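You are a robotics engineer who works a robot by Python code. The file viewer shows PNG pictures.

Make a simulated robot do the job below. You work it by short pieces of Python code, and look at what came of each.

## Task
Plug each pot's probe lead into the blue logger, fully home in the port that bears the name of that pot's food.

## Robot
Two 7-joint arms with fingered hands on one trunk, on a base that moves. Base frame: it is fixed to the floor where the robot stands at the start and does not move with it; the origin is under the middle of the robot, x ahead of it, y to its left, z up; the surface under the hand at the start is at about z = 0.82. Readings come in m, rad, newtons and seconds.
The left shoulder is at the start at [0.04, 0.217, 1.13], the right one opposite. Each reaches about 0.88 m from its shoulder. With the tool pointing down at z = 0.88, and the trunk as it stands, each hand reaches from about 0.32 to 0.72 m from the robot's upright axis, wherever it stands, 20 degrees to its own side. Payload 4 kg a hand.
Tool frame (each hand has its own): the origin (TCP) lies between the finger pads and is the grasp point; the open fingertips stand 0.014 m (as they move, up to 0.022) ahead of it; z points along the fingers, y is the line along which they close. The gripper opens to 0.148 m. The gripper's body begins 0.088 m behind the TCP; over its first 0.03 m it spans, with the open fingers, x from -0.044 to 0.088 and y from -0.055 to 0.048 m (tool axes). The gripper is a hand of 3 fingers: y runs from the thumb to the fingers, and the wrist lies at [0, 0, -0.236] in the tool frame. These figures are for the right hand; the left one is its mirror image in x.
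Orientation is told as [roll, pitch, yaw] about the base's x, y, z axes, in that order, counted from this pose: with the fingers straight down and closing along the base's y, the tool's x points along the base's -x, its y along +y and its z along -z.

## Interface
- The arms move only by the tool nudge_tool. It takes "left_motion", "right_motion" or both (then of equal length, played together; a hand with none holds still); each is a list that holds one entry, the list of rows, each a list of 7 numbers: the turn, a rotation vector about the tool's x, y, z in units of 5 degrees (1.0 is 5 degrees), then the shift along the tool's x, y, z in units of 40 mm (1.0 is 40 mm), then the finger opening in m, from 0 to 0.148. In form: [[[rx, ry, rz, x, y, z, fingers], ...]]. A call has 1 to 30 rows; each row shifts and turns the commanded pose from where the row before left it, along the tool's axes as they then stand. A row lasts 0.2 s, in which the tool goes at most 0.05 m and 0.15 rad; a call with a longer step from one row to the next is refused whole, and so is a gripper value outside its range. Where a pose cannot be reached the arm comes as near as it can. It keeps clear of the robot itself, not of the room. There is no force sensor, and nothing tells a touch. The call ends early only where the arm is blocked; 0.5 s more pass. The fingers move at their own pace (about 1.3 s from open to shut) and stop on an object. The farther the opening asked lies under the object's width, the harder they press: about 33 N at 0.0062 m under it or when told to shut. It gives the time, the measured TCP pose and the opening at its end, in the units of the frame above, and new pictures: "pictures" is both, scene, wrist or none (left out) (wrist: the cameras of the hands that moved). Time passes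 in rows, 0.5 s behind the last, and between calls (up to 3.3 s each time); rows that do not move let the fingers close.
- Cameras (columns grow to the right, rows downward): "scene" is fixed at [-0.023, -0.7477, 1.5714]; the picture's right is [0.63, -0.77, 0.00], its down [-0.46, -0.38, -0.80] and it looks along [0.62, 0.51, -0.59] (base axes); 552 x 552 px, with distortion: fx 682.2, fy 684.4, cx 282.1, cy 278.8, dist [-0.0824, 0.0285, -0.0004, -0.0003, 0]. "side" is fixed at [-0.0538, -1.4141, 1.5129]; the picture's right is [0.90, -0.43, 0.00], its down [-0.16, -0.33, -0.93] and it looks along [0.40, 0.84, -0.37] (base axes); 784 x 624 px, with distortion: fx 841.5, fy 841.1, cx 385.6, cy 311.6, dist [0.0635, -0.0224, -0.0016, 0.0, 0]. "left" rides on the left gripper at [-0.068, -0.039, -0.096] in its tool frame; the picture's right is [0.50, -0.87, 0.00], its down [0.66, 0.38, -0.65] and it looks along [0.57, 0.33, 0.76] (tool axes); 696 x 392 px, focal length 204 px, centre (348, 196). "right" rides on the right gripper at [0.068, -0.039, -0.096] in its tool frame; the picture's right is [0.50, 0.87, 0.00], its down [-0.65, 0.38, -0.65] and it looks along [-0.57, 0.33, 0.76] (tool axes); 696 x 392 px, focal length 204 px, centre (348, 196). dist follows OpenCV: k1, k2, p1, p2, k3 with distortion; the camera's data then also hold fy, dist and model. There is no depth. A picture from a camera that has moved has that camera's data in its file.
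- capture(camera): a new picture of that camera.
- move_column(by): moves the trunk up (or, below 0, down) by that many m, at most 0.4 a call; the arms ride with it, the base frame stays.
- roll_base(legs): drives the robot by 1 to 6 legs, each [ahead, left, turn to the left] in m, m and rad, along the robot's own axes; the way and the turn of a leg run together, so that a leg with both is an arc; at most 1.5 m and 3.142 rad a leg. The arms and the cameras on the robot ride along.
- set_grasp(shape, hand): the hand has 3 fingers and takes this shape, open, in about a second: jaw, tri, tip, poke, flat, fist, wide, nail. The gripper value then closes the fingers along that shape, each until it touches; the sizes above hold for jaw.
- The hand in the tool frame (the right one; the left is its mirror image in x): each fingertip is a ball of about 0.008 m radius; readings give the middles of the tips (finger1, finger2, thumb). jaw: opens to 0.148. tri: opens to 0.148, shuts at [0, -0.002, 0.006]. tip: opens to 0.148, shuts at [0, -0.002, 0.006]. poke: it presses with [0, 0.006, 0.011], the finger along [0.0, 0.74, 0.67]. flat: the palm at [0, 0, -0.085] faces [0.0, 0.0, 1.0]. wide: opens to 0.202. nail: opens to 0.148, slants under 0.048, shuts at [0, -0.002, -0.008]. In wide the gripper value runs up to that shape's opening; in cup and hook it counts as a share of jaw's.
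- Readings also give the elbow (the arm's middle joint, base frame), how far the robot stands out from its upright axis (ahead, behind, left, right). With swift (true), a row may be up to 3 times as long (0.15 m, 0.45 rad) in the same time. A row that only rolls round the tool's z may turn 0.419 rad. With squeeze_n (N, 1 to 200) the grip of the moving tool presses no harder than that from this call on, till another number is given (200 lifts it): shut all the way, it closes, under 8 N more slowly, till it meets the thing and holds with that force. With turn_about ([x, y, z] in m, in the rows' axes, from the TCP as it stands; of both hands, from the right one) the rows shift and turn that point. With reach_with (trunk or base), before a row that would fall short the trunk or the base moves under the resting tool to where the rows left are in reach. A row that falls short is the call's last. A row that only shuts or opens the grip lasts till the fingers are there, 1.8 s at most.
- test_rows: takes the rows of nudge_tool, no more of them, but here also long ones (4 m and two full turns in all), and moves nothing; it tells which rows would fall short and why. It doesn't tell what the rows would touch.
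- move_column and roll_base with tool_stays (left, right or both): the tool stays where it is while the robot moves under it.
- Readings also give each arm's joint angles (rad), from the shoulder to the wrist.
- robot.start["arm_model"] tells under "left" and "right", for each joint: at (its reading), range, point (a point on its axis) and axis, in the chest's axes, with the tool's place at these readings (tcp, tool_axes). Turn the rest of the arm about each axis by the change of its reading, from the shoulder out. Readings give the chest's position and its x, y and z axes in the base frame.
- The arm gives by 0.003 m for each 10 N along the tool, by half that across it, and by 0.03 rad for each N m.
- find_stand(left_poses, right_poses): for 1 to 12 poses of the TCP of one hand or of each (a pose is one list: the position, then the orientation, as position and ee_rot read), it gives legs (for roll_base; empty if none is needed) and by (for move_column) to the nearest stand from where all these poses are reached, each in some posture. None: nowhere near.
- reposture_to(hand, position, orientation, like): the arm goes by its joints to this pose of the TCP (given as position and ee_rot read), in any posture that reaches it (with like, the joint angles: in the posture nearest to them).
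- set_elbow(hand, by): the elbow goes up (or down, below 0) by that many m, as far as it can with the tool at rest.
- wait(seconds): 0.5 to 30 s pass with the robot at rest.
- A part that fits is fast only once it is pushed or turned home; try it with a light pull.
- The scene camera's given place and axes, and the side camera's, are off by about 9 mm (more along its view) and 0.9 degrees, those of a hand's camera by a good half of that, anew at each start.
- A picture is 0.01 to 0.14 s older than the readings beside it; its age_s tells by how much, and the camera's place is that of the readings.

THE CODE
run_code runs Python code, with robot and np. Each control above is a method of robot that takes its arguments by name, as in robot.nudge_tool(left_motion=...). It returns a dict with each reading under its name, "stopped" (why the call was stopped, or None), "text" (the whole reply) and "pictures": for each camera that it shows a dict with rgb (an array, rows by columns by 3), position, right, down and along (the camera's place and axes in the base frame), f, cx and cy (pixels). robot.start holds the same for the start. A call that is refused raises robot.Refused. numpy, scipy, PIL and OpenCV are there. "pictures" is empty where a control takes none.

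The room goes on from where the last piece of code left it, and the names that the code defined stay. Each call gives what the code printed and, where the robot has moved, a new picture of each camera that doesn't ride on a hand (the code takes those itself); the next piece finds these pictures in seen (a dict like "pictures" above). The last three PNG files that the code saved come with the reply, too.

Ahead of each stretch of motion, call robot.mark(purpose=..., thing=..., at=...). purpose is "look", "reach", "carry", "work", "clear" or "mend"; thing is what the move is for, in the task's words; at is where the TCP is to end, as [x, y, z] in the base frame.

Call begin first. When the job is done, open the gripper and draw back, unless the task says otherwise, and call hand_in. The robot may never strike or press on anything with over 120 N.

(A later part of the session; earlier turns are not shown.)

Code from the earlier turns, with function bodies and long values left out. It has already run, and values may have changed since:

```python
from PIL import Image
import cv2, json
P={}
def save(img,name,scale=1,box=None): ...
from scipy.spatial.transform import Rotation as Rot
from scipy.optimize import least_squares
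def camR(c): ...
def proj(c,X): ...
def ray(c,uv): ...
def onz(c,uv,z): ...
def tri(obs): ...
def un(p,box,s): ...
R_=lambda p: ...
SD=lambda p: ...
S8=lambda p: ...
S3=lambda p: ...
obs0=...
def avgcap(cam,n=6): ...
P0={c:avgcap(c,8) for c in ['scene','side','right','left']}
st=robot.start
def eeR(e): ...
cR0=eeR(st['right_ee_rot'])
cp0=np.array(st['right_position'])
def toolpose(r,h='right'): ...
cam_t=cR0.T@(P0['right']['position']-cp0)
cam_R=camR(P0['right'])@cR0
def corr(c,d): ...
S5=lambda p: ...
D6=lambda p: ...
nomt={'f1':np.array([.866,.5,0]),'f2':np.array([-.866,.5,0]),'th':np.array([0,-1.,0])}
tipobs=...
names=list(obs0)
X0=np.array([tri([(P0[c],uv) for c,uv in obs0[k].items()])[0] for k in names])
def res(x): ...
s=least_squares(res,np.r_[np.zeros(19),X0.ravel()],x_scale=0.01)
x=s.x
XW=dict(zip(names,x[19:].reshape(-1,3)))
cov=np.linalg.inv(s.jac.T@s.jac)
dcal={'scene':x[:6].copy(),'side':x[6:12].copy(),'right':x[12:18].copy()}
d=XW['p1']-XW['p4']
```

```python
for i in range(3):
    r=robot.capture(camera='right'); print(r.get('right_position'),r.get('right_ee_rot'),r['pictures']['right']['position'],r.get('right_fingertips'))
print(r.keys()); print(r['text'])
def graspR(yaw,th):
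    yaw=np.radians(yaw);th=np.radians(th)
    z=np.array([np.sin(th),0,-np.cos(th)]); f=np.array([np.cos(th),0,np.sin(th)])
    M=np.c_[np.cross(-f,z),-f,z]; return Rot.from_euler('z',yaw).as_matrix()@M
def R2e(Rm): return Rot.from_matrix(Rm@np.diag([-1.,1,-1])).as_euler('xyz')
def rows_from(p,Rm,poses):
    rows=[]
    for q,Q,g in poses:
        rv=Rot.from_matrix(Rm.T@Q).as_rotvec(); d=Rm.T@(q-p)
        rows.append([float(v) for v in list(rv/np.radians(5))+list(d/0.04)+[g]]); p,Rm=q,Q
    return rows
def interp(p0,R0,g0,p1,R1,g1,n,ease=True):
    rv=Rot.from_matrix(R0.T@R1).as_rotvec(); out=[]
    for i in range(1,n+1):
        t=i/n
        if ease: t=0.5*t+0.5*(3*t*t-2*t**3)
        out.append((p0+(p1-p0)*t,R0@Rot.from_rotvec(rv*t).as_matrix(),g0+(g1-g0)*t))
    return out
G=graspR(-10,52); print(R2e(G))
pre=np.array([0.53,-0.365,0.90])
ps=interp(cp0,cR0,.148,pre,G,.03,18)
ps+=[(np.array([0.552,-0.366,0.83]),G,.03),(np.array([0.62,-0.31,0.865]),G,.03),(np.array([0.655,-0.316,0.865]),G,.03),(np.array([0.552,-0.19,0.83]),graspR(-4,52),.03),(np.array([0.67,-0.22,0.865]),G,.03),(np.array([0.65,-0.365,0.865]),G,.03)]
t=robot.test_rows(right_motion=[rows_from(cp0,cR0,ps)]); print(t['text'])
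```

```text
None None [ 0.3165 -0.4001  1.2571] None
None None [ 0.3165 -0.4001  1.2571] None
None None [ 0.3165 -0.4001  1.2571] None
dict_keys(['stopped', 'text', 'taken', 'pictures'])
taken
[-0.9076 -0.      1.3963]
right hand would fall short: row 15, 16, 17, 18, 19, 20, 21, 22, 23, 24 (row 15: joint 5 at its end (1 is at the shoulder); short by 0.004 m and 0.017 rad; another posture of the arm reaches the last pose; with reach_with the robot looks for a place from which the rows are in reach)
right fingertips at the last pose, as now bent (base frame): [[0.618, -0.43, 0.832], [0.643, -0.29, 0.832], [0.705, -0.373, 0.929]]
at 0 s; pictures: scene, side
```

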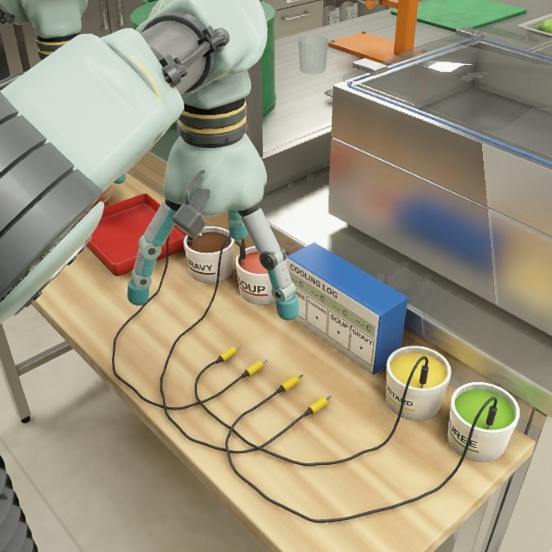

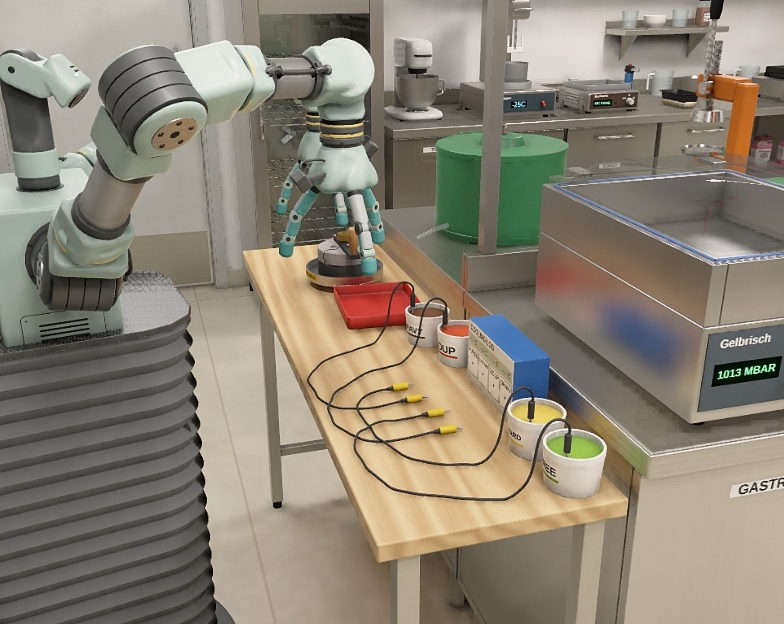

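```python
am=st['arm_model']['right']
q0=np.array(am['at']); lim=np.array(am['range']); PT=np.array(am['point']); AX=np.array(am['axis']); AX/=np.linalg.norm(AX,axis=1)[:,None]
chest_p=np.array(st['chest position']); chest_R=np.array(st['chest axes']).T
def fk(q,cp=None,full=False):
    Rm=np.eye(3); t=np.zeros(3); pts=[]
    for i in range(7):
        pts.append(Rm@PT[i]+t)
        Ri=Rot.from_rotvec(AX[i]*(q[i]-q0[i])).as_matrix()
        t=Rm@(PT[i]-Ri@PT[i])+t; Rm=Rm@Ri
    cp=chest_p if cp is None else cp
    p=cp+chest_R@(Rm@np.array(am['tcp'])+t); Rt=chest_R@Rm@np.array(am['tool_axes']).T
    if full: return p,Rt,[cp+chest_R@a for a in pts]
    return p,Rt
print(fk(q0),cp0)
def ik(p,Rm,qi,cp=None,w=0.002):
    def f(q):
        a,B=fk(q,cp); return np.r_[a-p,0.3*Rot.from_matrix(B@Rm.T).as_rotvec(),w*(q-qi)]
    s=least_squares(f,np.clip(qi,lim[:,0]+1e-3,lim[:,1]-1e-3),bounds=(lim[:,0],lim[:,1]))
    return s.x,np.linalg.norm(s.fun[:6])
q=q0.copy()
for p_,R__,g in ps:
    q,e=ik(p_,R__,q); print(np.round(q,2),round(e,4),np.round(fk(q,full=True)[2][3],2))
rng=np.random.default_rng(0)
sols=[]
for i in range(60):
    q,e=ik(np.array([0.552,-0.366,0.83]),G,rng.uniform(lim[:,0],lim[:,1]),w=1e-4)
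    if e<1e-3: sols.append(q)
for q in sorted(sols,key=lambda q:(np.sign(q[5]),q[4])): print(np.round(q,2),np.round(fk(q,full=True)[2][3],2),round(np.min(np.minimum(q-lim[:,0],lim[:,1]-q)),2))
```

```text
(array([ 0.3807, -0.3596,  1.1617]), array([[-1.    ,  0.0012,  0.0047],
       [ 0.0011,  1.    ,  0.0001],
       [-0.0047,  0.0001, -1.    ]])) [ 0.3856 -0.3627  1.1594]
[-0.22  2.38  0.41  1.79 -1.37  1.78  1.43] 0.0 [ 0.13 -0.46  1.39]
[-0.23  2.37  0.42  1.83 -1.4   1.73  1.44] 0.0 [ 0.13 -0.46  1.39]
[-0.25  2.37  0.43  1.87 -1.43  1.67  1.45] 0.0 [ 0.13 -0.46  1.38]
[-0.27  2.36  0.44  1.92 -1.48  1.6   1.47] 0.0 [ 0.14 -0.46  1.38]
[-0.29  2.35  0.44  1.98 -1.54  1.53  1.49] 0.0 [ 0.14 -0.47  1.38]
[-0.32  2.34  0.44  2.03 -1.62  1.45  1.52] 0.0 [ 0.15 -0.47  1.37]
[-0.35  2.33  0.44  2.09 -1.71  1.38  1.56] 0.0 [ 0.15 -0.47  1.37]
[-0.39  2.33  0.43  2.15 -1.82  1.31  1.6 ] 0.0 [ 0.16 -0.47  1.36]
[-0.43  2.32  0.41  2.2  -1.95  1.25  1.65] 0.0 [ 0.17 -0.48  1.35]
[-0.48  2.31  0.4   2.24 -2.1   1.2   1.7 ] 0.0 [ 0.18 -0.48  1.34]
[-0.54  2.3   0.38  2.27 -2.27  1.17  1.74] 0.0 [ 0.19 -0.48  1.33]
[-0.6   2.29  0.37  2.29 -2.44  1.16  1.78] 0.0 [ 0.2  -0.48  1.32]
[-0.66  2.28  0.36  2.31 -2.61  1.15  1.81] 0.0 [ 0.21 -0.49  1.3 ]
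[-0.73  2.26  0.35  2.31 -2.77  1.15  1.82] 0.0 [ 0.22 -0.49  1.29]
[-0.9   2.11  0.55  2.29 -2.86  1.27  1.59] 0.0035 [ 0.21 -0.52  1.24]
[-1.    2.04  0.68  2.25 -2.86  1.25  1.43] 0.0158 [ 0.21 -0.53  1.21]
[-1.15  1.97  0.85  2.22 -2.86  1.22  1.28] 0.0249 [ 0.2  -0.54  1.18]
[-1.15  1.97  0.83  2.19 -2.86  1.15  1.26] 0.0314 [ 0.2  -0.54  1.18]
[-1.15  2.17  0.6   2.01 -2.86  0.93  1.55] 0.0543 [ 0.25 -0.51  1.2 ]
[-1.15  2.49  0.56  1.88 -2.86  0.97  1.79] 0.0262 [ 0.32 -0.43  1.23]
[-1.15  2.57  0.48  1.76 -2.86  0.84  1.92] 0.0167 [ 0.34 -0.4   1.23]
[-1.15  2.57  0.65  2.13 -2.86  1.12  1.79] 0.0693 [ 0.34 -0.4   1.24]
[-1.15  2.57  0.63  1.87 -2.86  0.95  1.84] 0.0561 [ 0.34 -0.4   1.24]
[-1.15  2.43  0.5   1.74 -2.86  0.76  1.82] 0.0173 [ 0.31 -0.44  1.22]
[ 1.85 -0.14  2.57  2.09  0.09 -1.34  1.05] [ 0.4  -0.18  1.21] 0.0
[ 1.84 -0.16  2.55  2.09  0.09 -1.35  1.08] [ 0.4  -0.17  1.2 ] 0.02
[ 1.64 -0.37  2.23  2.09  0.13 -1.49  1.51] [ 0.39 -0.1   1.13] 0.03
[ 1.6  -0.4   2.17  2.09  0.14 -1.51  1.58] [ 0.39 -0.1   1.12] 0.0
[ 1.6  -0.4   2.17  2.09  0.14 -1.51  1.58] [ 0.39 -0.1   1.12] 0.0
[-1.12  2.5   0.15  2.09  0.29 -1.12 -0.22] [ 0.32 -0.43  1.23] 0.04
[-1.14  2.41  0.24  2.09  0.33 -1.12 -0.36] [ 0.3  -0.45  1.22] 0.01
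[-1.15  2.39  0.27  2.09  0.34 -1.12 -0.4 ] [ 0.3  -0.46  1.21] 0.0
[ 1.85  0.96 -2.57  2.09  0.45 -1.15 -0.73] [ 0.26 -0.51  1.17] 0.0
[ 0.67 -0.4   0.97  2.09  0.48 -1.83  2.8 ] [ 0.27 -0.1   0.87] 0.0
[ 0.67 -0.4   0.97  2.09  0.48 -1.83  2.8 ] [ 0.27 -0.1   0.87] 0.0
[ 0.67 -0.4   0.96  2.09  0.48 -1.83  2.81] [ 0.27 -0.1   0.87] 0.0
[ 1.55  1.11 -2.11  2.09  0.55 -1.21 -1.03] [ 0.22 -0.53  1.11] 0.42
[ 1.43  1.14 -1.95  2.09  0.57 -1.23 -1.11] [ 0.22 -0.54  1.09] 0.42
[ 1.11  1.16 -1.54  2.09  0.62 -1.28 -1.28] [ 0.2  -0.54  1.05] 0.42
[ 0.71  1.11 -1.03  2.09  0.68 -1.36 -1.48] [ 0.17 -0.53  1.  ] 0.42
[ 0.28  0.77 -0.29  2.09  0.75 -1.56 -1.95] [ 0.14 -0.46  0.88] 0.42
[ 0.23  0.46  0.02  2.09  0.76 -1.7  -2.29] [ 0.14 -0.38  0.82] 0.42
[ 1.6  -0.4   2.17  2.09  2.4   1.51 -2.44] [ 0.39 -0.1   1.12] 0.0
[ 1.6  -0.4   2.17  2.09  2.4   1.51 -2.44] [ 0.39 -0.1   1.12] 0.0
[ 1.6  -0.4   2.18  2.09  2.4   1.51 -2.44] [ 0.39 -0.1   1.12] 0.0
[ 1.7  -0.32  2.32  2.09  2.42  1.45 -2.58] [ 0.39 -0.12  1.15] 0.08
[ 1.71 -0.31  2.34  2.09  2.42  1.44 -2.6 ] [ 0.39 -0.12  1.16] 0.09
[ 0.58 -0.34  0.84  2.09  2.5   1.85 -1.37] [ 0.25 -0.12  0.85] 0.06
[ 0.34 -0.01  0.44  2.09  2.65  1.84 -0.85] [ 0.19 -0.22  0.79] 0.21
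[ 0.23  0.45  0.03  2.09  2.86  1.7  -0.19] [ 0.14 -0.38  0.82] 0.0
[ 0.23  0.45  0.03  2.09  2.86  1.7  -0.19] [ 0.14 -0.38  0.82] 0.0
at 0 s; pictures: none, as the robot has not moved
```

```python
pre0=np.array([0.50,-0.36,0.96])
for seed in ([1.11,1.16,-1.54,2.09,0.62,-1.28,-1.28],[0.71,1.11,-1.03,2.09,0.68,-1.36,-1.48],[0.3,0.9,-0.4,2.09,0.7,-1.5,-1.8],[-1.0,2.4,0.2,2.09,0.3,-1.12,-0.3]):
    qa,e=ik(pre0,G,np.array(seed)); print('goal',np.round(qa,2),e,np.round(fk(qa,full=True)[2][3],2))
    for t in np.linspace(0,1,9):
        p_,Rm,pts=fk(q0+(qa-q0)*t,full=True); print('  ',np.round(p_,2),np.round(Rm[:,2],2),np.round(pts[3],2),np.round(pts[5],2))
    q=qa
    for p_,R__,g in ps[18:]:
        q,e=ik(p_,R__,q); print(' w',np.round(q,2),round(e,4),np.round(fk(q,full=True)[2][3],2))
```

```text
goal [ 1.37  1.3  -1.43  2.4   1.08 -1.59 -1.29] 2.4343315078203556e-05 [ 0.16 -0.56  1.11]
   [ 0.38 -0.36  1.16] [ 0.  0. -1.] [ 0.12 -0.46  1.39] [ 0.38 -0.36  1.4 ]
   [ 0.4  -0.36  1.15] [ 0.25  0.31 -0.92] [ 0.07 -0.5   1.36] [ 0.34 -0.43  1.37]
   [ 0.43 -0.35  1.17] [ 0.52  0.54 -0.66] [ 0.03 -0.53  1.32] [ 0.31 -0.48  1.32]
   [ 0.46 -0.36  1.19] [ 0.74  0.59 -0.33] [ 0.01 -0.55  1.27] [ 0.29 -0.5   1.27]
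   [ 0.49 -0.39  1.2 ] [ 0.89  0.45 -0.07] [ 0.01 -0.57  1.21] [ 0.28 -0.5   1.21]
   [ 0.52 -0.42  1.16] [ 0.97  0.23 -0.01] [ 0.03 -0.58  1.17] [ 0.29 -0.47  1.16]
   [ 0.54 -0.42  1.09] [ 0.99  0.06 -0.16] [ 0.07 -0.58  1.13] [ 0.3  -0.43  1.13]
   [ 0.53 -0.39  1.02] [ 0.91 -0.04 -0.4 ] [ 0.11 -0.57  1.11] [ 0.31 -0.38  1.11]
   [ 0.5  -0.36  0.96] [ 0.78 -0.14 -0.62] [ 0.16 -0.56  1.11] [ 0.32 -0.33  1.11]
 w [ 1.11  1.16 -1.54  2.09  0.62 -1.28 -1.27] 0.0 [ 0.2  -0.54  1.05]
 w [ 1.24  0.94 -1.51  1.94  0.81 -1.4  -1.31] 0.0 [ 0.27 -0.49  1.05]
 w [ 1.26  0.89 -1.51  1.79  0.81 -1.3  -1.41] 0.0 [ 0.28 -0.48  1.05]
 w [ 1.1   0.76 -1.53  2.16  0.77 -1.77 -1.05] 0.0 [ 0.29 -0.45  1.  ]
 w [ 1.24  0.66 -1.47  1.75  0.85 -1.53 -1.28] 0.0 [ 0.33 -0.42  1.03]
 w [ 1.23  0.99 -1.47  1.77  0.8  -1.18 -1.53] 0.0 [ 0.25 -0.51  1.06]
goal [ 0.96  1.26 -0.95  2.4   1.14 -1.71 -1.37] 2.99092460880794e-05 [ 0.16 -0.56  1.07]
   [ 0.38 -0.36  1.16] [ 0.  0. -1.] [ 0.12 -0.46  1.39] [ 0.38 -0.36  1.4 ]
   [ 0.41 -0.34  1.15] [ 0.25  0.33 -0.91] [ 0.08 -0.5   1.36] [ 0.35 -0.42  1.37]
   [ 0.44 -0.32  1.17] [ 0.5   0.58 -0.64] [ 0.05 -0.53  1.32] [ 0.32 -0.46  1.32]
   [ 0.48 -0.33  1.2 ] [ 0.72  0.63 -0.29] [ 0.04 -0.55  1.27] [ 0.31 -0.48  1.27]
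   [ 0.51 -0.37  1.22] [ 0.88  0.47 -0.03] [ 0.04 -0.57  1.22] [ 0.3  -0.48  1.22]
   [ 0.53 -0.41  1.18] [0.98 0.22 0.03] [ 0.05 -0.58  1.17] [ 0.3  -0.46  1.18]
   [ 0.54 -0.42  1.11] [ 0.99  0.01 -0.13] [ 0.08 -0.58  1.12] [ 0.31 -0.43  1.14]
   [ 0.53 -0.4   1.03] [ 0.92 -0.09 -0.39] [ 0.11 -0.57  1.09] [ 0.32 -0.38  1.12]
   [ 0.5  -0.36  0.96] [ 0.78 -0.14 -0.62] [ 0.16 -0.56  1.07] [ 0.32 -0.33  1.11]
 w [ 0.74  1.12 -1.07  2.09  0.67 -1.35 -1.47] 0.0 [ 0.17 -0.53  1.  ]
 w [ 0.93  0.89 -1.07  1.94  0.82 -1.52 -1.52] 0.0 [ 0.25 -0.48  0.99]
 w [ 0.97  0.84 -1.07  1.79  0.81 -1.43 -1.61] 0.0 [ 0.26 -0.47  0.99]
 w [ 0.79  0.7  -1.11  2.16  0.74 -1.85 -1.31] 0.0 [ 0.26 -0.43  0.93]
 w [ 0.98  0.6  -1.07  1.75  0.79 -1.65 -1.5 ] 0.0 [ 0.31 -0.4   0.97]
 w [ 0.93  0.93 -1.02  1.77  0.83 -1.31 -1.73] 0.0 [ 0.24 -0.49  1.  ]
goal [ 0.59  1.08 -0.43  2.4   1.23 -1.93 -1.5 ] 4.494031789038239e-05 [ 0.16 -0.53  0.99]
   [ 0.38 -0.36  1.16] [ 0.  0. -1.] [ 0.12 -0.46  1.39] [ 0.38 -0.36  1.4 ]
   [ 0.41 -0.33  1.15] [ 0.26  0.37 -0.89] [ 0.09 -0.5   1.35] [ 0.35 -0.41  1.36]
   [ 0.45 -0.3   1.18] [ 0.51  0.63 -0.58] [ 0.07 -0.54  1.3 ] [ 0.33 -0.45  1.32]
   [ 0.49 -0.31  1.23] [ 0.73  0.66 -0.18] [ 0.06 -0.56  1.25] [ 0.32 -0.47  1.27]
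   [ 0.52 -0.36  1.24] [0.89 0.45 0.09] [ 0.06 -0.58  1.19] [ 0.31 -0.47  1.22]
   [ 0.54 -0.41  1.21] [0.98 0.15 0.12] [ 0.07 -0.58  1.13] [ 0.31 -0.45  1.18]
   [ 0.55 -0.43  1.12] [ 0.99 -0.07 -0.09] [ 0.09 -0.58  1.08] [ 0.31 -0.42  1.14]
   [ 0.53 -0.41  1.03] [ 0.91 -0.14 -0.38] [ 0.12 -0.56  1.03] [ 0.32 -0.38  1.12]
   [ 0.5  -0.36  0.96] [ 0.78 -0.14 -0.62] [ 0.16 -0.53  0.99] [ 0.32 -0.33  1.11]
 w [ 0.41  0.95 -0.57  2.09  0.73 -1.46 -1.73] 0.0 [ 0.15 -0.5   0.93]
 w [ 0.66  0.73 -0.64  1.94  0.8  -1.66 -1.76] 0.0 [ 0.23 -0.45  0.92]
 w [ 0.73  0.69 -0.65  1.79  0.78 -1.57 -1.85] 0.0 [ 0.25 -0.43  0.93]
 w [ 0.52  0.53 -0.72  2.16  0.68 -1.9  -1.63] 0.0 [ 0.22 -0.38  0.86]
 w [ 0.78  0.45 -0.7   1.75  0.69 -1.74 -1.76] 0.0 [ 0.29 -0.36  0.9 ]
 w [ 0.68  0.78 -0.59  1.77  0.82 -1.46 -1.96] 0.0 [ 0.23 -0.46  0.93]
goal [-0.62  2.49 -0.01  2.4   0.44 -1.03 -0.38] 1.3071945413100105e-05 [ 0.23 -0.44  1.35]
   [ 0.38 -0.36  1.16] [ 0.  0. -1.] [ 0.12 -0.46  1.39] [ 0.38 -0.36  1.4 ]
   [ 0.41 -0.32  1.12] [ 0.08  0.14 -0.99] [ 0.13 -0.46  1.39] [ 0.39 -0.35  1.35]
   [ 0.43 -0.28  1.09] [ 0.16  0.3  -0.94] [ 0.15 -0.45  1.39] [ 0.4  -0.35  1.31]
   [ 0.46 -0.24  1.07] [ 0.26  0.43 -0.86] [ 0.16 -0.45  1.38] [ 0.39 -0.34  1.27]
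   [ 0.48 -0.22  1.05] [ 0.4   0.49 -0.77] [ 0.18 -0.45  1.38] [ 0.39 -0.34  1.23]
   [ 0.5  -0.23  1.03] [ 0.55  0.46 -0.7 ] [ 0.19 -0.45  1.37] [ 0.38 -0.33  1.19]
   [ 0.52 -0.25  1.  ] [ 0.68  0.33 -0.65] [ 0.21 -0.44  1.36] [ 0.36 -0.33  1.16]
   [ 0.52 -0.3   0.98] [ 0.76  0.12 -0.63] [ 0.22 -0.44  1.36] [ 0.34 -0.33  1.13]
   [ 0.5  -0.36  0.96] [ 0.78 -0.14 -0.62] [ 0.23 -0.44  1.35] [ 0.32 -0.33  1.11]
 w [-1.12  2.49  0.16  2.09  0.3  -1.12 -0.24] 0.0 [ 0.32 -0.43  1.23]
 w [-1.13  2.57  0.4   1.94  0.58 -1.01 -0.52] 0.0 [ 0.33 -0.4   1.24]
 w [-1.15  2.57  0.43  1.8   0.59 -0.88 -0.64] 0.0062 [ 0.34 -0.4   1.23]
 w [-1.15  2.57  0.52  2.22  0.62 -1.2  -0.49] 0.0539 [ 0.34 -0.4   1.23]
 w [-1.15  2.57  0.63  1.87  0.78 -0.95 -0.8 ] 0.0561 [ 0.34 -0.4   1.24]
 w [-1.15  2.47  0.41  1.77  0.5  -0.8  -0.7 ] 0.0 [ 0.32 -0.44  1.22]
at 0 s; pictures: none, as the robot has not moved
```

```python
pre0=np.array([0.505,-0.36,0.945])
qa,e=ik(pre0,G,np.array([1.37,1.3,-1.43,2.4,1.08,-1.59,-1.29])); print(qa,e)
robot.mark(purpose='reach',thing='soup probe lead plug',at=[0.553,-0.367,0.832])
r=robot.reposture_to(hand='right',position=pre0.tolist(),orientation=R2e(G).tolist(),like=qa.tolist())
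print(r['text'])
LOG=[]
def snap(r,tag,cams=('right','scene','side'),n=4):
    d=dict(tag=tag,r={k:v for k,v in r.items() if k!='pictures'})
    for c in cams: d[c]=avgcap(c,n)
    LOG.append(d); return d
d=snap(r,'pre0'); save(d['right'],'r.png',2)
cmd=[pre0.copy(),G.copy(),0.148]
```

```text
[ 1.3299  1.2926 -1.4497  2.3774  1.0147 -1.5566 -1.2865] 3.23516377785088e-06
clock: 6.0
left_position: [0.5182, 0.0445, 1.1095]
left_ee_rot: [0.003, 0.002, 0.0]
left_grip_width: 0.1479
left_shape: jaw
left_fingertips: [[-0.0707, 0.0411, 0.0054], [0.0711, 0.0408, 0.0055], [0.0, -0.0821, 0.0058]]
left_joint angles: [2.066, 0.241, -1.696, 1.321, -1.812, 2.08, -1.199]
left_elbow: [0.3609, 0.2749, 1.2989]
right_position: [0.5036, -0.36, 0.9445]
right_ee_rot: [-0.91, -0.004, 1.393]
right_grip_width: 0.1479
right_shape: jaw
right_fingertips: [[0.071, 0.0408, 0.0069], [-0.0711, 0.0411, 0.0065], [0.0006, -0.0821, 0.0054]]
right_joint angles: [1.267, 1.295, -1.384, 2.398, 1.012, -1.583, -1.276]
right_elbow: [0.1655, -0.5614, 1.0986]
trunk travel left (down, up): [-0.3, 0.206]
robot x, y, heading: [0.0006, 0.0036, -0.002]
stands out: [0.613, 0.276, 0.343, 0.629]
chest position: [0.0045, -0.0008, 1.1323]
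chest axes: [[1.0, 0.0, -0.0041], [0.0, 1.0, 0.0015], [0.0041, -0.0015, 1.0]]
at 6 s; pictures: scene, side, r.png
```

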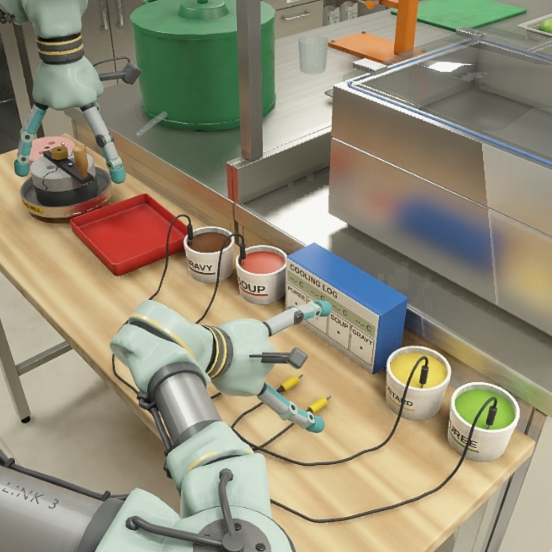

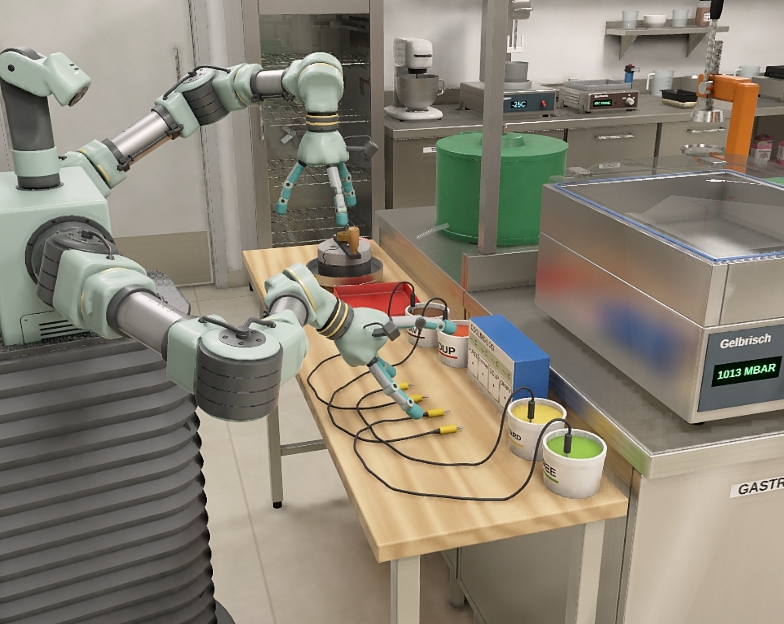

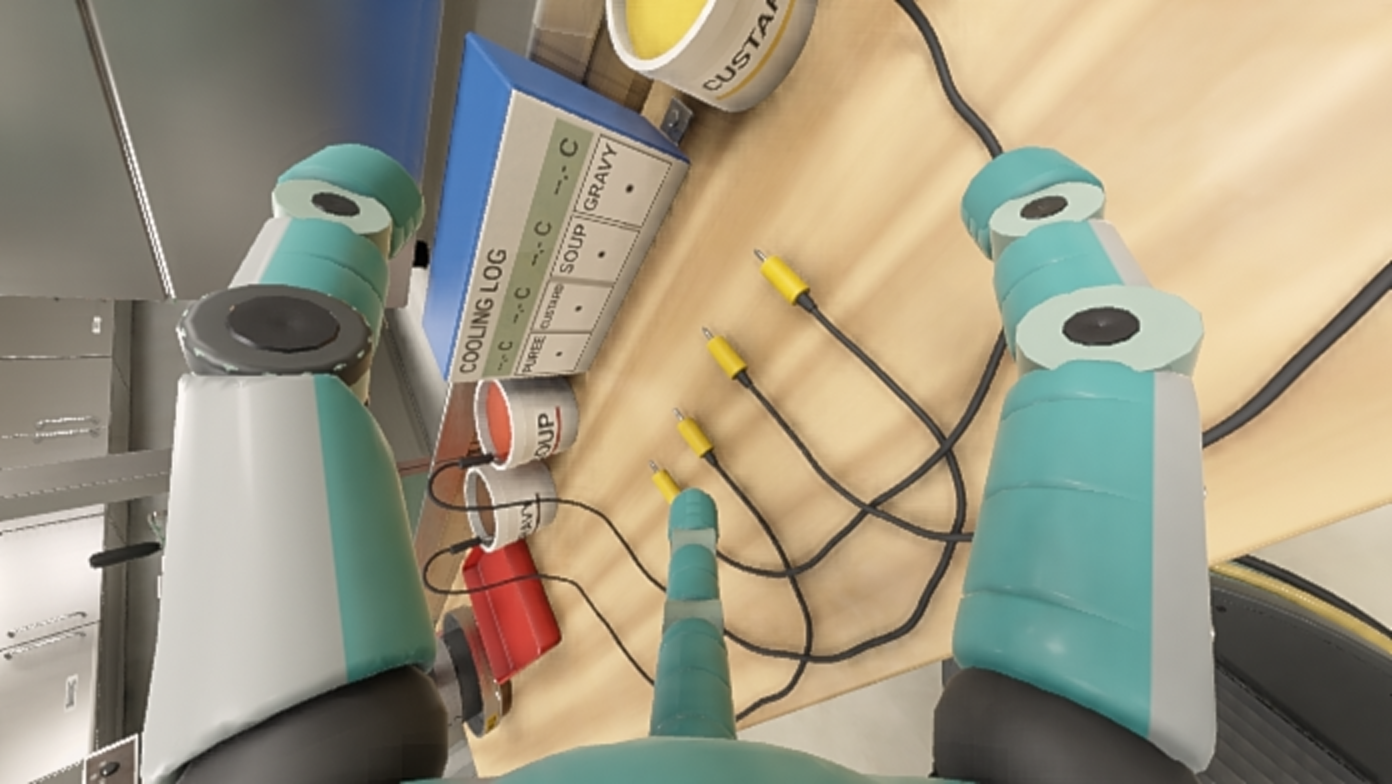

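```python
p,Rm=toolpose(d['r']); print(Rm.T@(d['right']['position']-p), camR(d['right'])@Rm)
save(d['right'],'r.png',7,(210,10,370,200)); save(d['right'],'r2.png',8,(315,115,450,260)); save(d['right'],'r3.png',7,(370,190,510,350))
```

```text
[ 0.0669 -0.0407 -0.097 ] [[ 0.5009  0.8655 -0.0007]
 [-0.6542  0.378  -0.6551]
 [-0.5667  0.3285  0.7556]]
at 6 s; pictures: r.png, r2.png, r3.png
```

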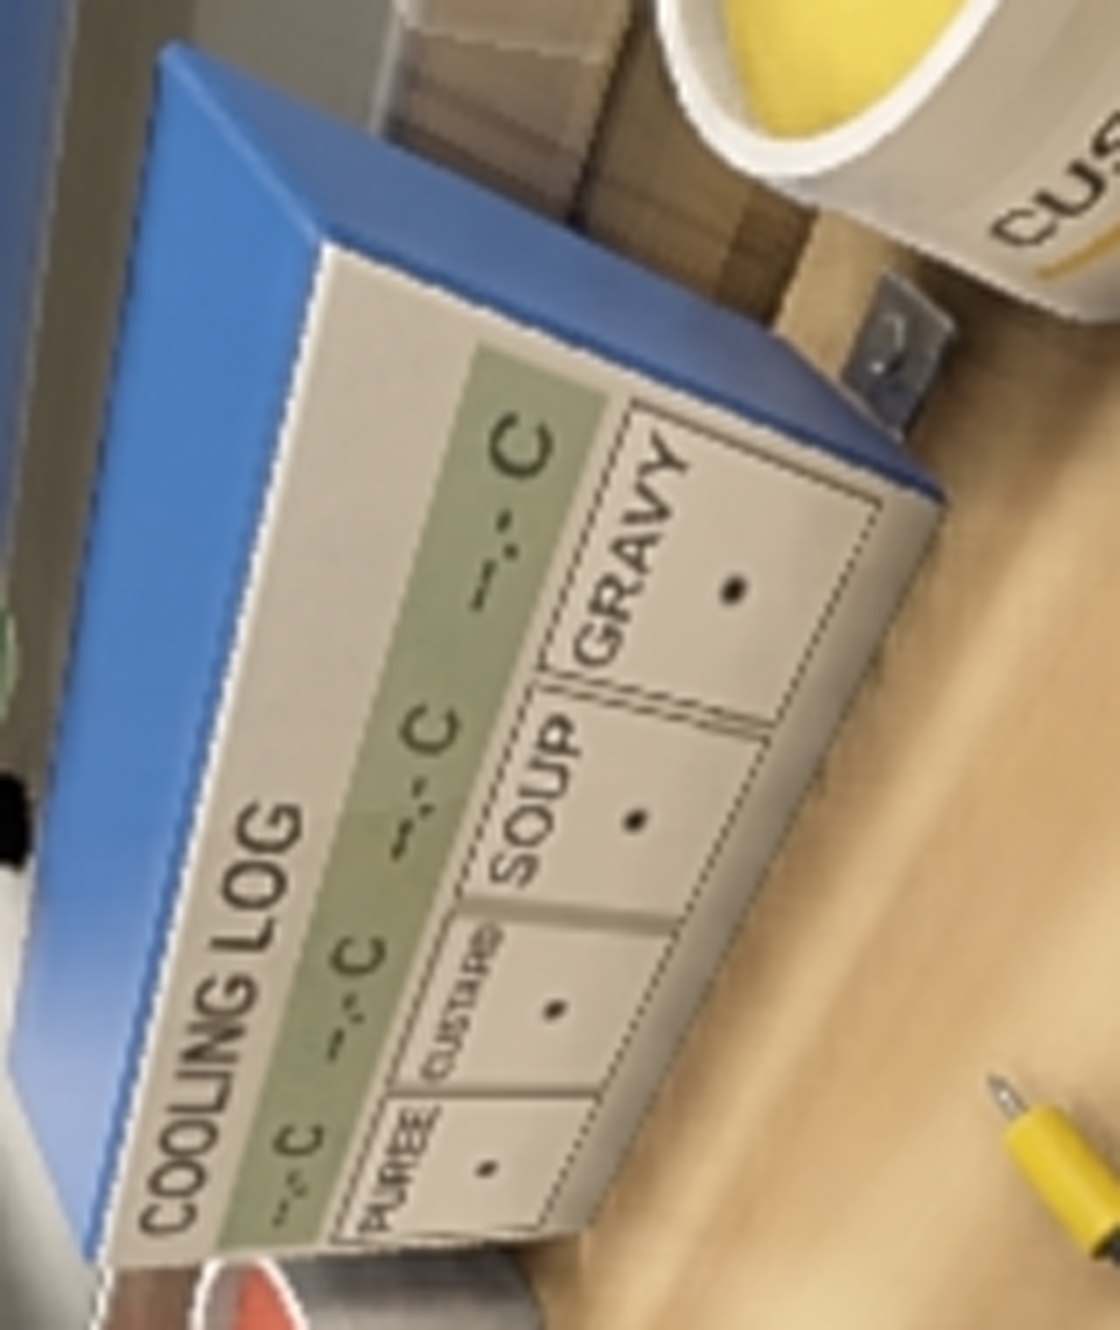

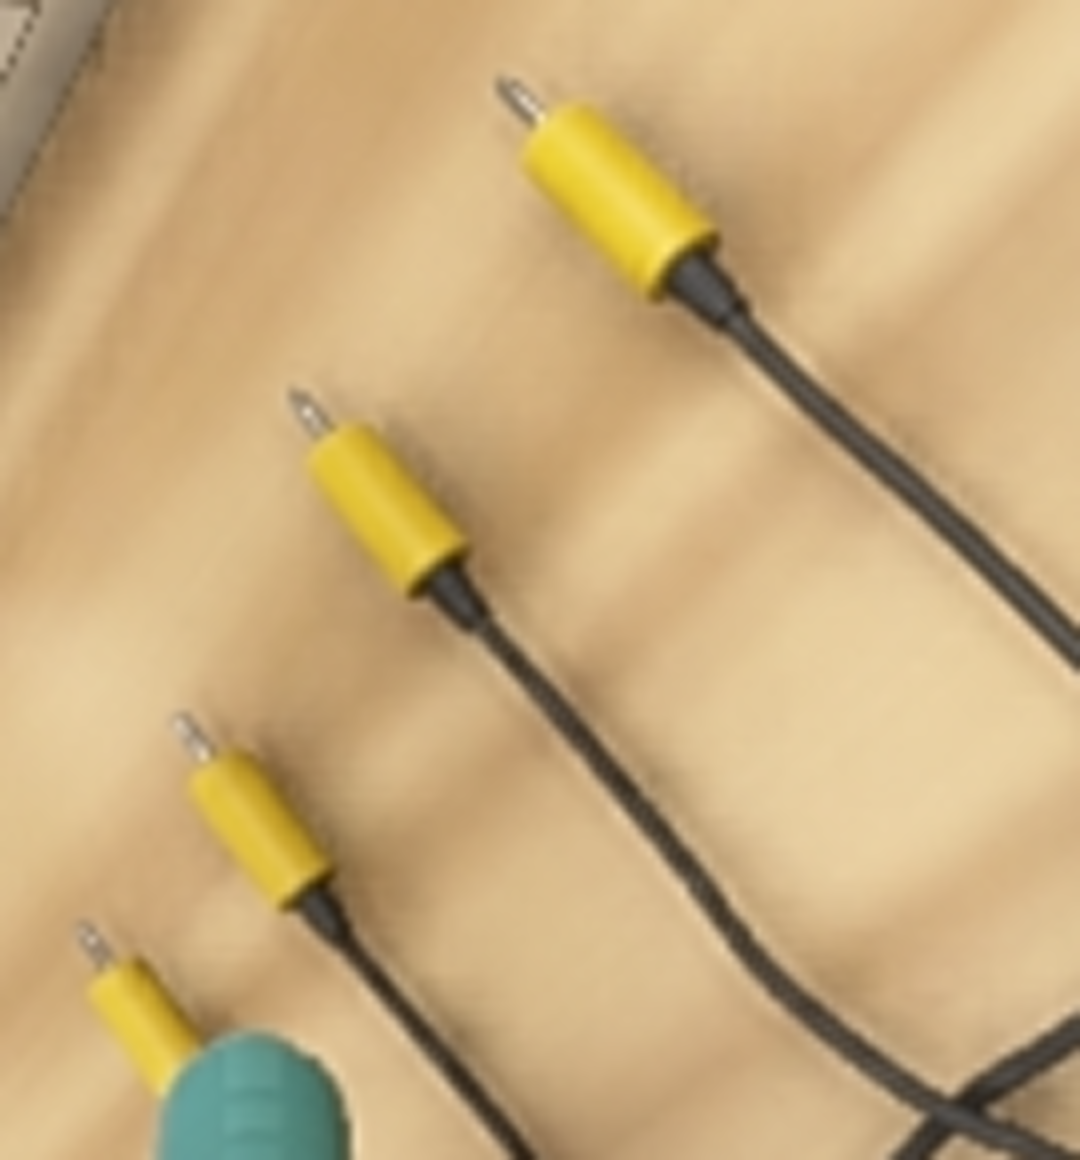

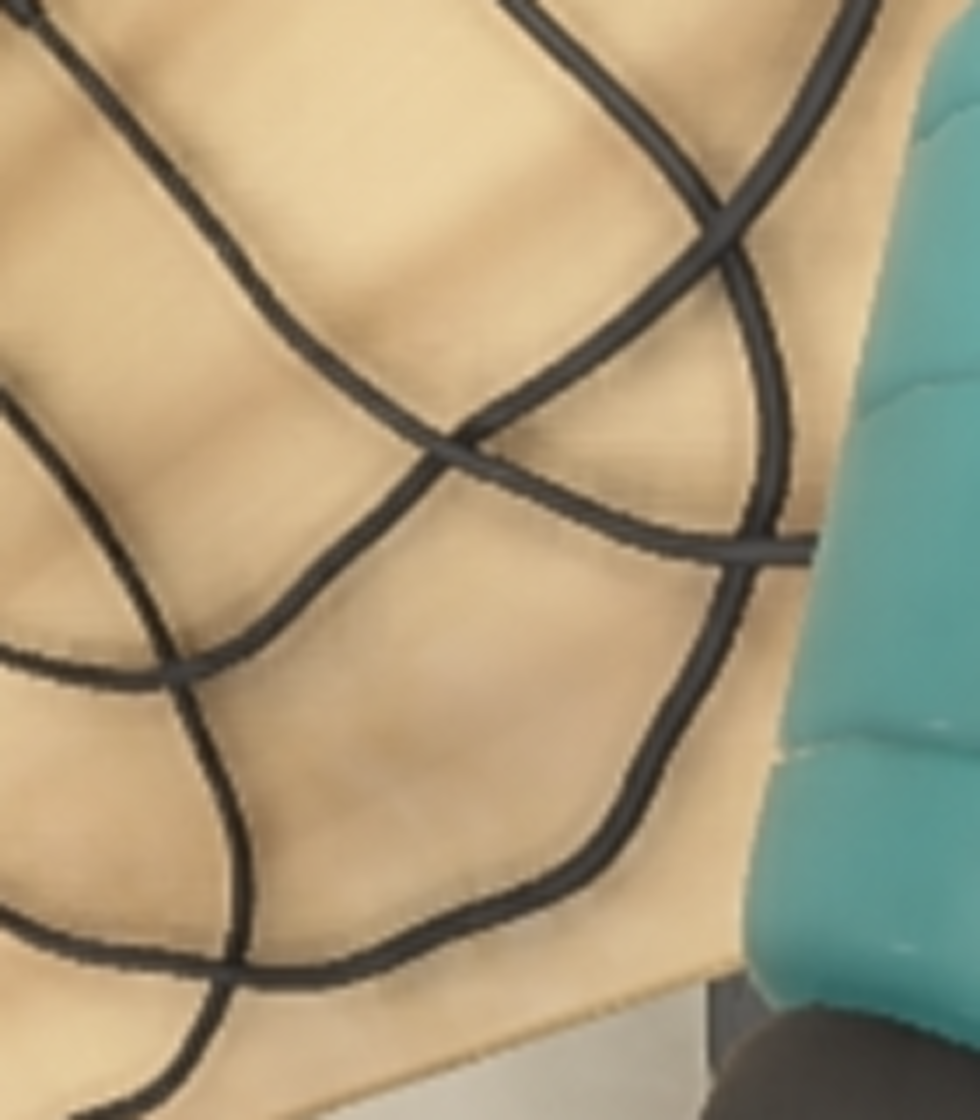

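```python
from scipy import ndimage as ndi
from scipy.spatial import ConvexHull
def blob(c,uv,rad,it=3):
    g=np.asarray(c['rgb'],float)@[.3,.59,.11]; u,v=uv
    for _ in range(it):
        k=int(rad+3); x0,y0=int(round(u))-k,int(round(v))-k
        a=g[y0:y0+2*k+1,x0:x0+2*k+1]; yy,xx=np.mgrid[y0:y0+2*k+1,x0:x0+2*k+1]
        rr=np.hypot(xx-u,yy-v); ring=(rr>rad)&(rr<rad+1.8)
        bg=np.median(a[ring]); w=np.clip(bg-a-0.04*bg,0,None)*(rr<=rad)
        u,v=(w*xx).sum()/w.sum(),(w*yy).sum()/w.sum()
    return np.array([u,v])
def ycont(c,uv,half=45,thr=0.56,up=4):
    a=np.asarray(c['rgb'],np.float32); x0,y0=max(int(uv[0])-half,0),max(int(uv[1])-half,0)
    a=cv2.resize(a[y0:y0+2*half,x0:x0+2*half],None,fx=up,fy=up,interpolation=cv2.INTER_LINEAR)
    m=((a[...,1]-a[...,2])/(a[...,1]+10)>thr)&(a[...,0]>0.9*a[...,1])&(a[...,1]>45)
    lab,n=ndi.label(m); s=(np.array(uv)-[x0,y0]+.5)*up
    idx=ndi.distance_transform_edt(lab==0,return_distances=False,return_indices=True)
    l=lab[tuple(idx[:,int(s[1]),int(s[0])])]; mm=ndi.binary_fill_holes(lab==l)
    e=[]; 
    yy,xx=np.nonzero(mm[:,1:]!=mm[:,:-1]); e+=list(zip(xx+.5,yy))
    yy,xx=np.nonzero(mm[1:]!=mm[:-1]); e+=list(zip(xx,yy+.5))
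    e=(np.array(e)+.5)/up-.5+[x0,y0]; cen=e.mean(0)
    e=e[np.argsort(np.arctan2(*(e-cen).T))]
    return e[::max(1,len(e)//70)]
ang=np.linspace(0,2*np.pi,36,endpoint=False)
def cylpts(Xc,a,L,r,b=0.0006):
    u=np.cross(a,[0,0,1.]);u/=np.linalg.norm(u);v=np.cross(a,u)
    ring=np.outer(np.cos(ang),u)+np.outer(np.sin(ang),v)
    return np.vstack([Xc+a*s+ring*q for s,q in((L/2,r-b),(L/2-b,r),(-L/2+b,r),(-L/2,r-b))])
def silres(c,pts,Xc,a,L,r):
    h=ConvexHull(proj(c,cylpts(Xc,a,L,r))); return (pts@h.equations[:,:2].T+h.equations[:,2]).max(1)
def avec(yaw,pit=0): return np.array([np.cos(yaw)*np.cos(pit),np.sin(yaw)*np.cos(pit),np.sin(pit)])
CT=np.array([0.068,-0.039,-0.096]); _a=np.array([-0.5675,0.3277,0.7554]); _r=np.array([.5,.866,0]); _a-=_r*(_a@_r); _a/=np.linalg.norm(_a); CR=np.array([_r,np.cross(_a,_r),_a])
def handcam(p,Rm,he):
    Rc=CR@Rm.T; c=dict(position=p+Rm@CT,right=Rc[0],down=Rc[1],along=Rc[2],f=204.5,cx=348.,cy=196.); return corr(c,he)
def meanpose(r,c,cm=None):
    p1,R1=toolpose(r); R2=camR(c).T@CR; p2=np.array(c['position'])-R2@CT
    ps_=[p1,p2]+([cm[0]] if cm is not None else []); return np.mean(ps_,0),Rot.from_matrix([R1,R2]).mean().as_matrix()
LOG[0]['cmd']=(pre0.copy(),G.copy())
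V=[]  # views
def addview(kind,c,pose=None,ports={},plugs={},pts={},state=0):
    v=dict(kind=kind,c=c,pose=pose,pts=dict(pts),sil={},state=state)
    for k,(uv,rad) in ports.items(): v['pts'][k]=blob(c,uv,rad)
    for k,uv in plugs.items(): v['sil'][k]=ycont(c,uv)
    V.append(v); return v
for cam,rad in(('scene',3),('side',2.4),('right',2.4)):
    addview(cam,P0[cam],meanpose(st,P0['right']) if cam=='right' else None,
      ports={k:(obs0[k][cam],rad) for k in['p1','p2','p3','p4'] if cam in obs0[k]},plugs={k:obs0[k][cam] for k in 'ABCD'},
      pts={k:np.array(obs0[k][cam]) for k in['FTR','BTR','FBR','FTL','BTL','At','Bt','Ct','Dt'] if cam in obs0[k]})
L7=lambda p:np.array(un(p,(210,10),7)); L8=lambda p:np.array(un(p,(315,115),8))
addview('right',d['right'],meanpose(d['r'],d['right'],d['cmd']),ports={'p4':(L7((733,590)),4),'p3':(L7((635,820)),3.5),'p2':(L7((555,1010)),3.2),'p1':(L7((486,1169)),3)},
  plugs={'D':L8((620,200)),'C':L8((388,508)),'B':L8((260,828))},
  pts={'FTR':L7((326,234)),'BTR':L7((168,38)),'FBR':L7((946,500)),'FTL':L7((90,1266)),'Dt':L8((500,78)),'Ct':L8((293,390)),'Bt':L8((174,713)),'At':L8((82,922))})
cs=corr(P0['scene'],dcal['scene'])
addview('scene',d['scene'],ports={'p1':(proj(cs,XW['p1']),3)})
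for v in V: print(v['kind'],{k:np.round(u,1) for k,u in v['pts'].items() if k[0]=='p'})
```

```text
scene {'p2': array([316.3, 317.2]), 'p3': array([338. , 331.9]), 'p4': array([360.7, 347.4])}
side {'p1': array([472.4, 362.7]), 'p2': array([482.3, 373.6]), 'p3': array([493. , 385.1]), 'p4': array([504.4, 397.5])}
right {'p1': array([333.9, 212.6]), 'p2': array([319.4, 204.6]), 'p3': array([303.8, 196. ]), 'p4': array([287. , 186.6])}
right {'p4': array([314.3,  93.9]), 'p3': array([300.3, 126.8]), 'p2': array([288.7, 153.8]), 'p1': array([279.1, 176.5])}
scene {'p1': array([295.7, 303.1])}
at 6 s; pictures: none, as the robot has not moved
```

```python
par={'scene':dcal['scene'],'side':dcal['side'],'he':dcal['right'],'tipoff':[0.0025],'log':[0.683,-0.296,0.854,np.radians(-9.5),0.0484],
 'box':[0.1,0.079,0.062,-0.04],'dim':[0.028,0.0065,0.012],'zp':[0.8207]}
for k in 'ABCD':
    dd=XW[k+'t']-XW[k]; par[k]=[XW[k][0],XW[k][1],np.arctan2(dd[1],dd[0])]
def logpt(par,k):
    x,y,z,yaw,s=par['log']; n=avec(yaw); l=np.array([-n[1],n[0],0]); o=np.array([x,y,z]); w,h,dp,b=par['box']; Z=np.array([0,0,1.])
    if k[0]=='p': return o+l*s*(2.5-int(k[1]))
    return o+n*(0 if k[0]=='F' else dp)+Z*(h if k[1]=='T' else b)+l*(w if k[2]=='L' else -w)
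def viewcam(par,i):
    v=V[i]
    if v['kind']!='right': return corr(v['c'],np.array(par[v['kind']]))
    p,Rm=viewpose(par,i); return handcam(p,Rm,np.array(par['he']))
def viewpose(par,i):
    e=np.array(par['v%d'%i]); p,Rm=V[i]['pose']; return p+e[:3],Rot.from_rotvec(e[3:]).as_matrix()@Rm
tipW=[(c,toolpose(st,h),nomt[f],0.082,uv) for c,h,f,uv in tipobs]
def plugpose(par,k): return np.array([par[k][0],par[k][1],par['zp'][0]]),avec(par[k][2])
def allres(par,verbose=False):
    r=[]; L,rad,pin=par['dim']
    for i,v in enumerate(V):
        c=viewcam(par,i); out={}
        for k,uv in v['pts'].items():
            if k[-1]=='t': Xc,a=plugpose(par,k[:-1]); X=Xc+a*(L/2+pin); sg=.6
            else: X=logpt(par,k); sg=.15 if k[0]=='p' else .7
            e=proj(c,X)-uv; r+=list(e/sg); out[k]=np.round(e,1)
        for k,pts in v['sil'].items():
            Xc,a=plugpose(par,k); e=silres(c,pts,Xc,a,L,rad)-par['bias'][{'scene':0,'side':1,'right':2}[v['kind']]]; r+=list(e/0.7); out[k]=round(float(np.median(abs(e))),2)
        if v['kind']=='right': r+=list(np.array(par['v%d'%i])/([.0007]*3+[.002]*3))
        if verbose: print(i,v['kind'],out)
    C={k:corr(P0[k],np.array(par[k])) for k in('scene','side')}
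    for c,(p,Rm),dirn,rho,uv in tipW:
        e=proj(C[c],p+Rm@(dirn*(rho+par['tipoff'][0])+[0,0,.006]))-uv; r+=list(e/0.9)
    sg=np.array([.006,.006,.012,.01,.01,.01])
    r+=list(par['scene']/sg)+list(par['side']/sg)+list(par['he']/sg/.6)+list(np.array(par['bias'])/.3)
    r.append((par['log'][2]+par['box'][3]-(par['zp'][0]-rad))/.002)
    return np.array(r)
par['bias']=[0,0,0]
def solve(par,resf,keys=None,verbose=True):
    for i,v in enumerate(V):
        if v['kind']=='right': par.setdefault('v%d'%i,np.zeros(6))
    keys=keys or list(par); sz=[len(par[k]) for k in keys]; ix=np.cumsum([0]+sz)
    def unpack(x):
        q=dict(par); q.update({k:x[ix[j]:ix[j+1]] for j,k in enumerate(keys)}); return q
    x0=np.concatenate([np.array(par[k],float) for k in keys])
    s=least_squares(lambda dx:resf(unpack(x0+dx*1e-3)),np.zeros(len(x0)),loss='soft_l1',f_scale=1.,diff_step=None,x_scale='jac',max_nfev=40)
    out=unpack(x0+s.x*1e-3); sd=np.sqrt(np.abs(np.diag(np.linalg.pinv(s.jac.T@s.jac))))*1e-3
    if verbose:
        print('cost',s.cost,len(s.fun))
        for j,k in enumerate(keys): print(k,out[k],'+-',sd[ix[j]:ix[j+1]])
    return out
import time;t0=time.time(); par=solve(par,allres); _=allres(par,True); print(time.time()-t0)
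```

```text
cost 375.5917301780229 1454
scene [ 0.0129  0.0064  0.0191 -0.0005 -0.0117 -0.0065] +- [0.0018 0.0018 0.0035 0.0022 0.0023 0.0028]
side [ 0.0014  0.0047 -0.0022 -0.0019  0.0023 -0.0015] +- [0.0031 0.0027 0.0061 0.002  0.0023 0.0026]
he [ 0.0021  0.005   0.0063  0.0022 -0.0018  0.0035] +- [0.0012 0.0013 0.0021 0.0029 0.003  0.0032]
tipoff [0.0018] +- [0.0007]
log [ 0.68   -0.2971  0.8607 -0.1641  0.0479] +- [0.002  0.0017 0.0024 0.0034 0.0003]
box [ 0.0987  0.0785  0.0634 -0.0357] +- [0.0006 0.0006 0.0008 0.001 ]
dim [0.026  0.0076 0.0137] +- [0.0003 0.0002 0.0004]
zp [0.8255] +- [0.0024]
A [ 0.5595 -0.1942 -0.0314] +- [0.0015 0.0019 0.0204]
B [ 0.5609 -0.2468 -0.1078] +- [0.0015 0.0018 0.0156]
C [ 0.5696 -0.3089 -0.1495] +- [0.0015 0.0016 0.0133]
D [ 0.5601 -0.3676 -0.1778] +- [0.0015 0.0015 0.012 ]
bias [-1.1972 -1.1013 -1.5302] +- [0.1272 0.1113 0.103 ]
v2 [ 0.     -0.0004  0.0001 -0.0001 -0.0007 -0.0008] +- [0.0007 0.0008 0.0007 0.0019 0.0021 0.0019]
v3 [-0.0002  0.0001 -0.0005 -0.0014  0.0002  0.0003] +- [0.0007 0.0007 0.0009 0.0023 0.0019 0.0018]
0 scene {'FTR': array([-0.9,  0.7]), 'BTR': array([-0. ,  0.4]), 'FBR': array([-0.9, -0.2]), 'FTL': array([-1.4,  0.1]), 'BTL': array([-0.4,  0.1]), 'At': array([-0.4, -0.4]), 'Bt': array([-0.1, -0.3]), 'Ct': array([ 0.4, -0.4]), 'Dt': array([ 0.5, -0.2]), 'p2': array([0.1, 0. ]), 'p3': array([0., 0.]), 'p4': array([ 0.1, -0.1]), 'A': 0.15, 'B': 0.14, 'C': 0.16, 'D': 0.17}
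1 side {'FTR': array([-0.6,  0.1]), 'BTR': array([ 0.1, -0.7]), 'FTL': array([-0.8, -0.8]), 'BTL': array([ 0.5, -0.2]), 'At': array([-0.4,  0. ]), 'Bt': array([-0.1,  0.5]), 'Ct': array([0.1, 0.3]), 'Dt': array([0.3, 0.3]), 'p1': array([-0.1, -0.1]), 'p2': array([0.1, 0. ]), 'p3': array([-0. ,  0.1]), 'p4': array([-0.1,  0. ]), 'A': 0.12, 'B': 0.23, 'C': 0.17, 'D': 0.25}
2 right {'FTR': array([-0.2, -0.9]), 'BTR': array([-0.2,  0.2]), 'FBR': array([ 0.7, -1.3]), 'FTL': array([ 0.1, -0. ]), 'At': array([-0.2, -0. ]), 'Bt': array([-0.4, -0.1]), 'Ct': array([0.1, 0.3]), 'Dt': array([-0.1,  0.8]), 'p1': array([-0. ,  0.1]), 'p2': array([0.1, 0.1]), 'p3': array([ 0.1, -0. ]), 'p4': array([0.1, 0. ]), 'A': 0.35, 'B': 0.32, 'C': 0.37, 'D': 0.14}
3 right {'FTR': array([-0.4, -0.1]), 'BTR': array([-0. ,  0.2]), 'FBR': array([0.1, 0.4]), 'FTL': array([0.3, 1.4]), 'Dt': array([0.1, 0.4]), 'Ct': array([-0. ,  0.4]), 'Bt': array([0.8, 0.1]), 'At': array([-0.2,  0.5]), 'p4': array([-0., -0.]), 'p3': array([ 0., -0.]), 'p2': array([ 0., -0.]), 'p1': array([-0.,  0.]), 'D': 0.37, 'C': 0.25, 'B': 0.34}
4 scene {'p1': array([0.1, 0.1])}
33.01720333099365
at 6 s; pictures: none, as the robot has not moved
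```

```python
def overlay(c,box,s,polys=[],dots=[],name='o.png',ret=False):
    a=np.asarray(c['rgb']).astype(np.uint8)[box[1]:box[3],box[0]:box[2]]
    a=cv2.resize(a,None,fx=s,fy=s,interpolation=cv2.INTER_CUBIC).copy()
    T=lambda u:np.round(((np.atleast_2d(u)-box[:2])+.5)*s-.5).astype(np.int32)
    for pl,col in polys: cv2.polylines(a,[T(pl)],True,col,1,cv2.LINE_AA)
    for pl,col in dots:
        for u in T(pl): cv2.circle(a,tuple(int(t) for t in u),2,col,-1)
    if ret: return a
    Image.fromarray(a).save(name)
def hullpoly(c,Xc,a,L,r):
    u=proj(c,cylpts(Xc,a,L,r)); return u[ConvexHull(u).vertices]
for i,box,s_,nm in((3,(335,115,425,205),12,'a.png'),(1,(380,375,470,440),14,'b.png'),(0,(210,335,340,425),10,'c.png')):
    c=viewcam(par,i)
    overlay(V[i]['c'],box,s_,[(hullpoly(c,*plugpose(par,k),*par['dim'][:2]),(255,0,0)) for k in 'ABCD'],[(u,(0,0,255)) for u in V[i]['sil'].values()],nm)
a=V[3]['c']['rgb']; print(np.round(a[140,378:405]).astype(int).T)
```

```text
[[220 218 212 209 207 204 198 205 217 228 233 235 237 240 244 246 245 242 237 230 226 218 201 191 185 174 166]
 [189 187 180 177 174 171 164 171 183 196 203 206 210 214 218 220 218 214 207 199 193 184 166 157 153 143 136]
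 [141 139 134 129 120 102  73  55  47  49  52  56  64  76  89  96  93  82  66  52  48  52  58  75  92  96  94]]
at 6 s; pictures: a.png, b.png, c.png
```

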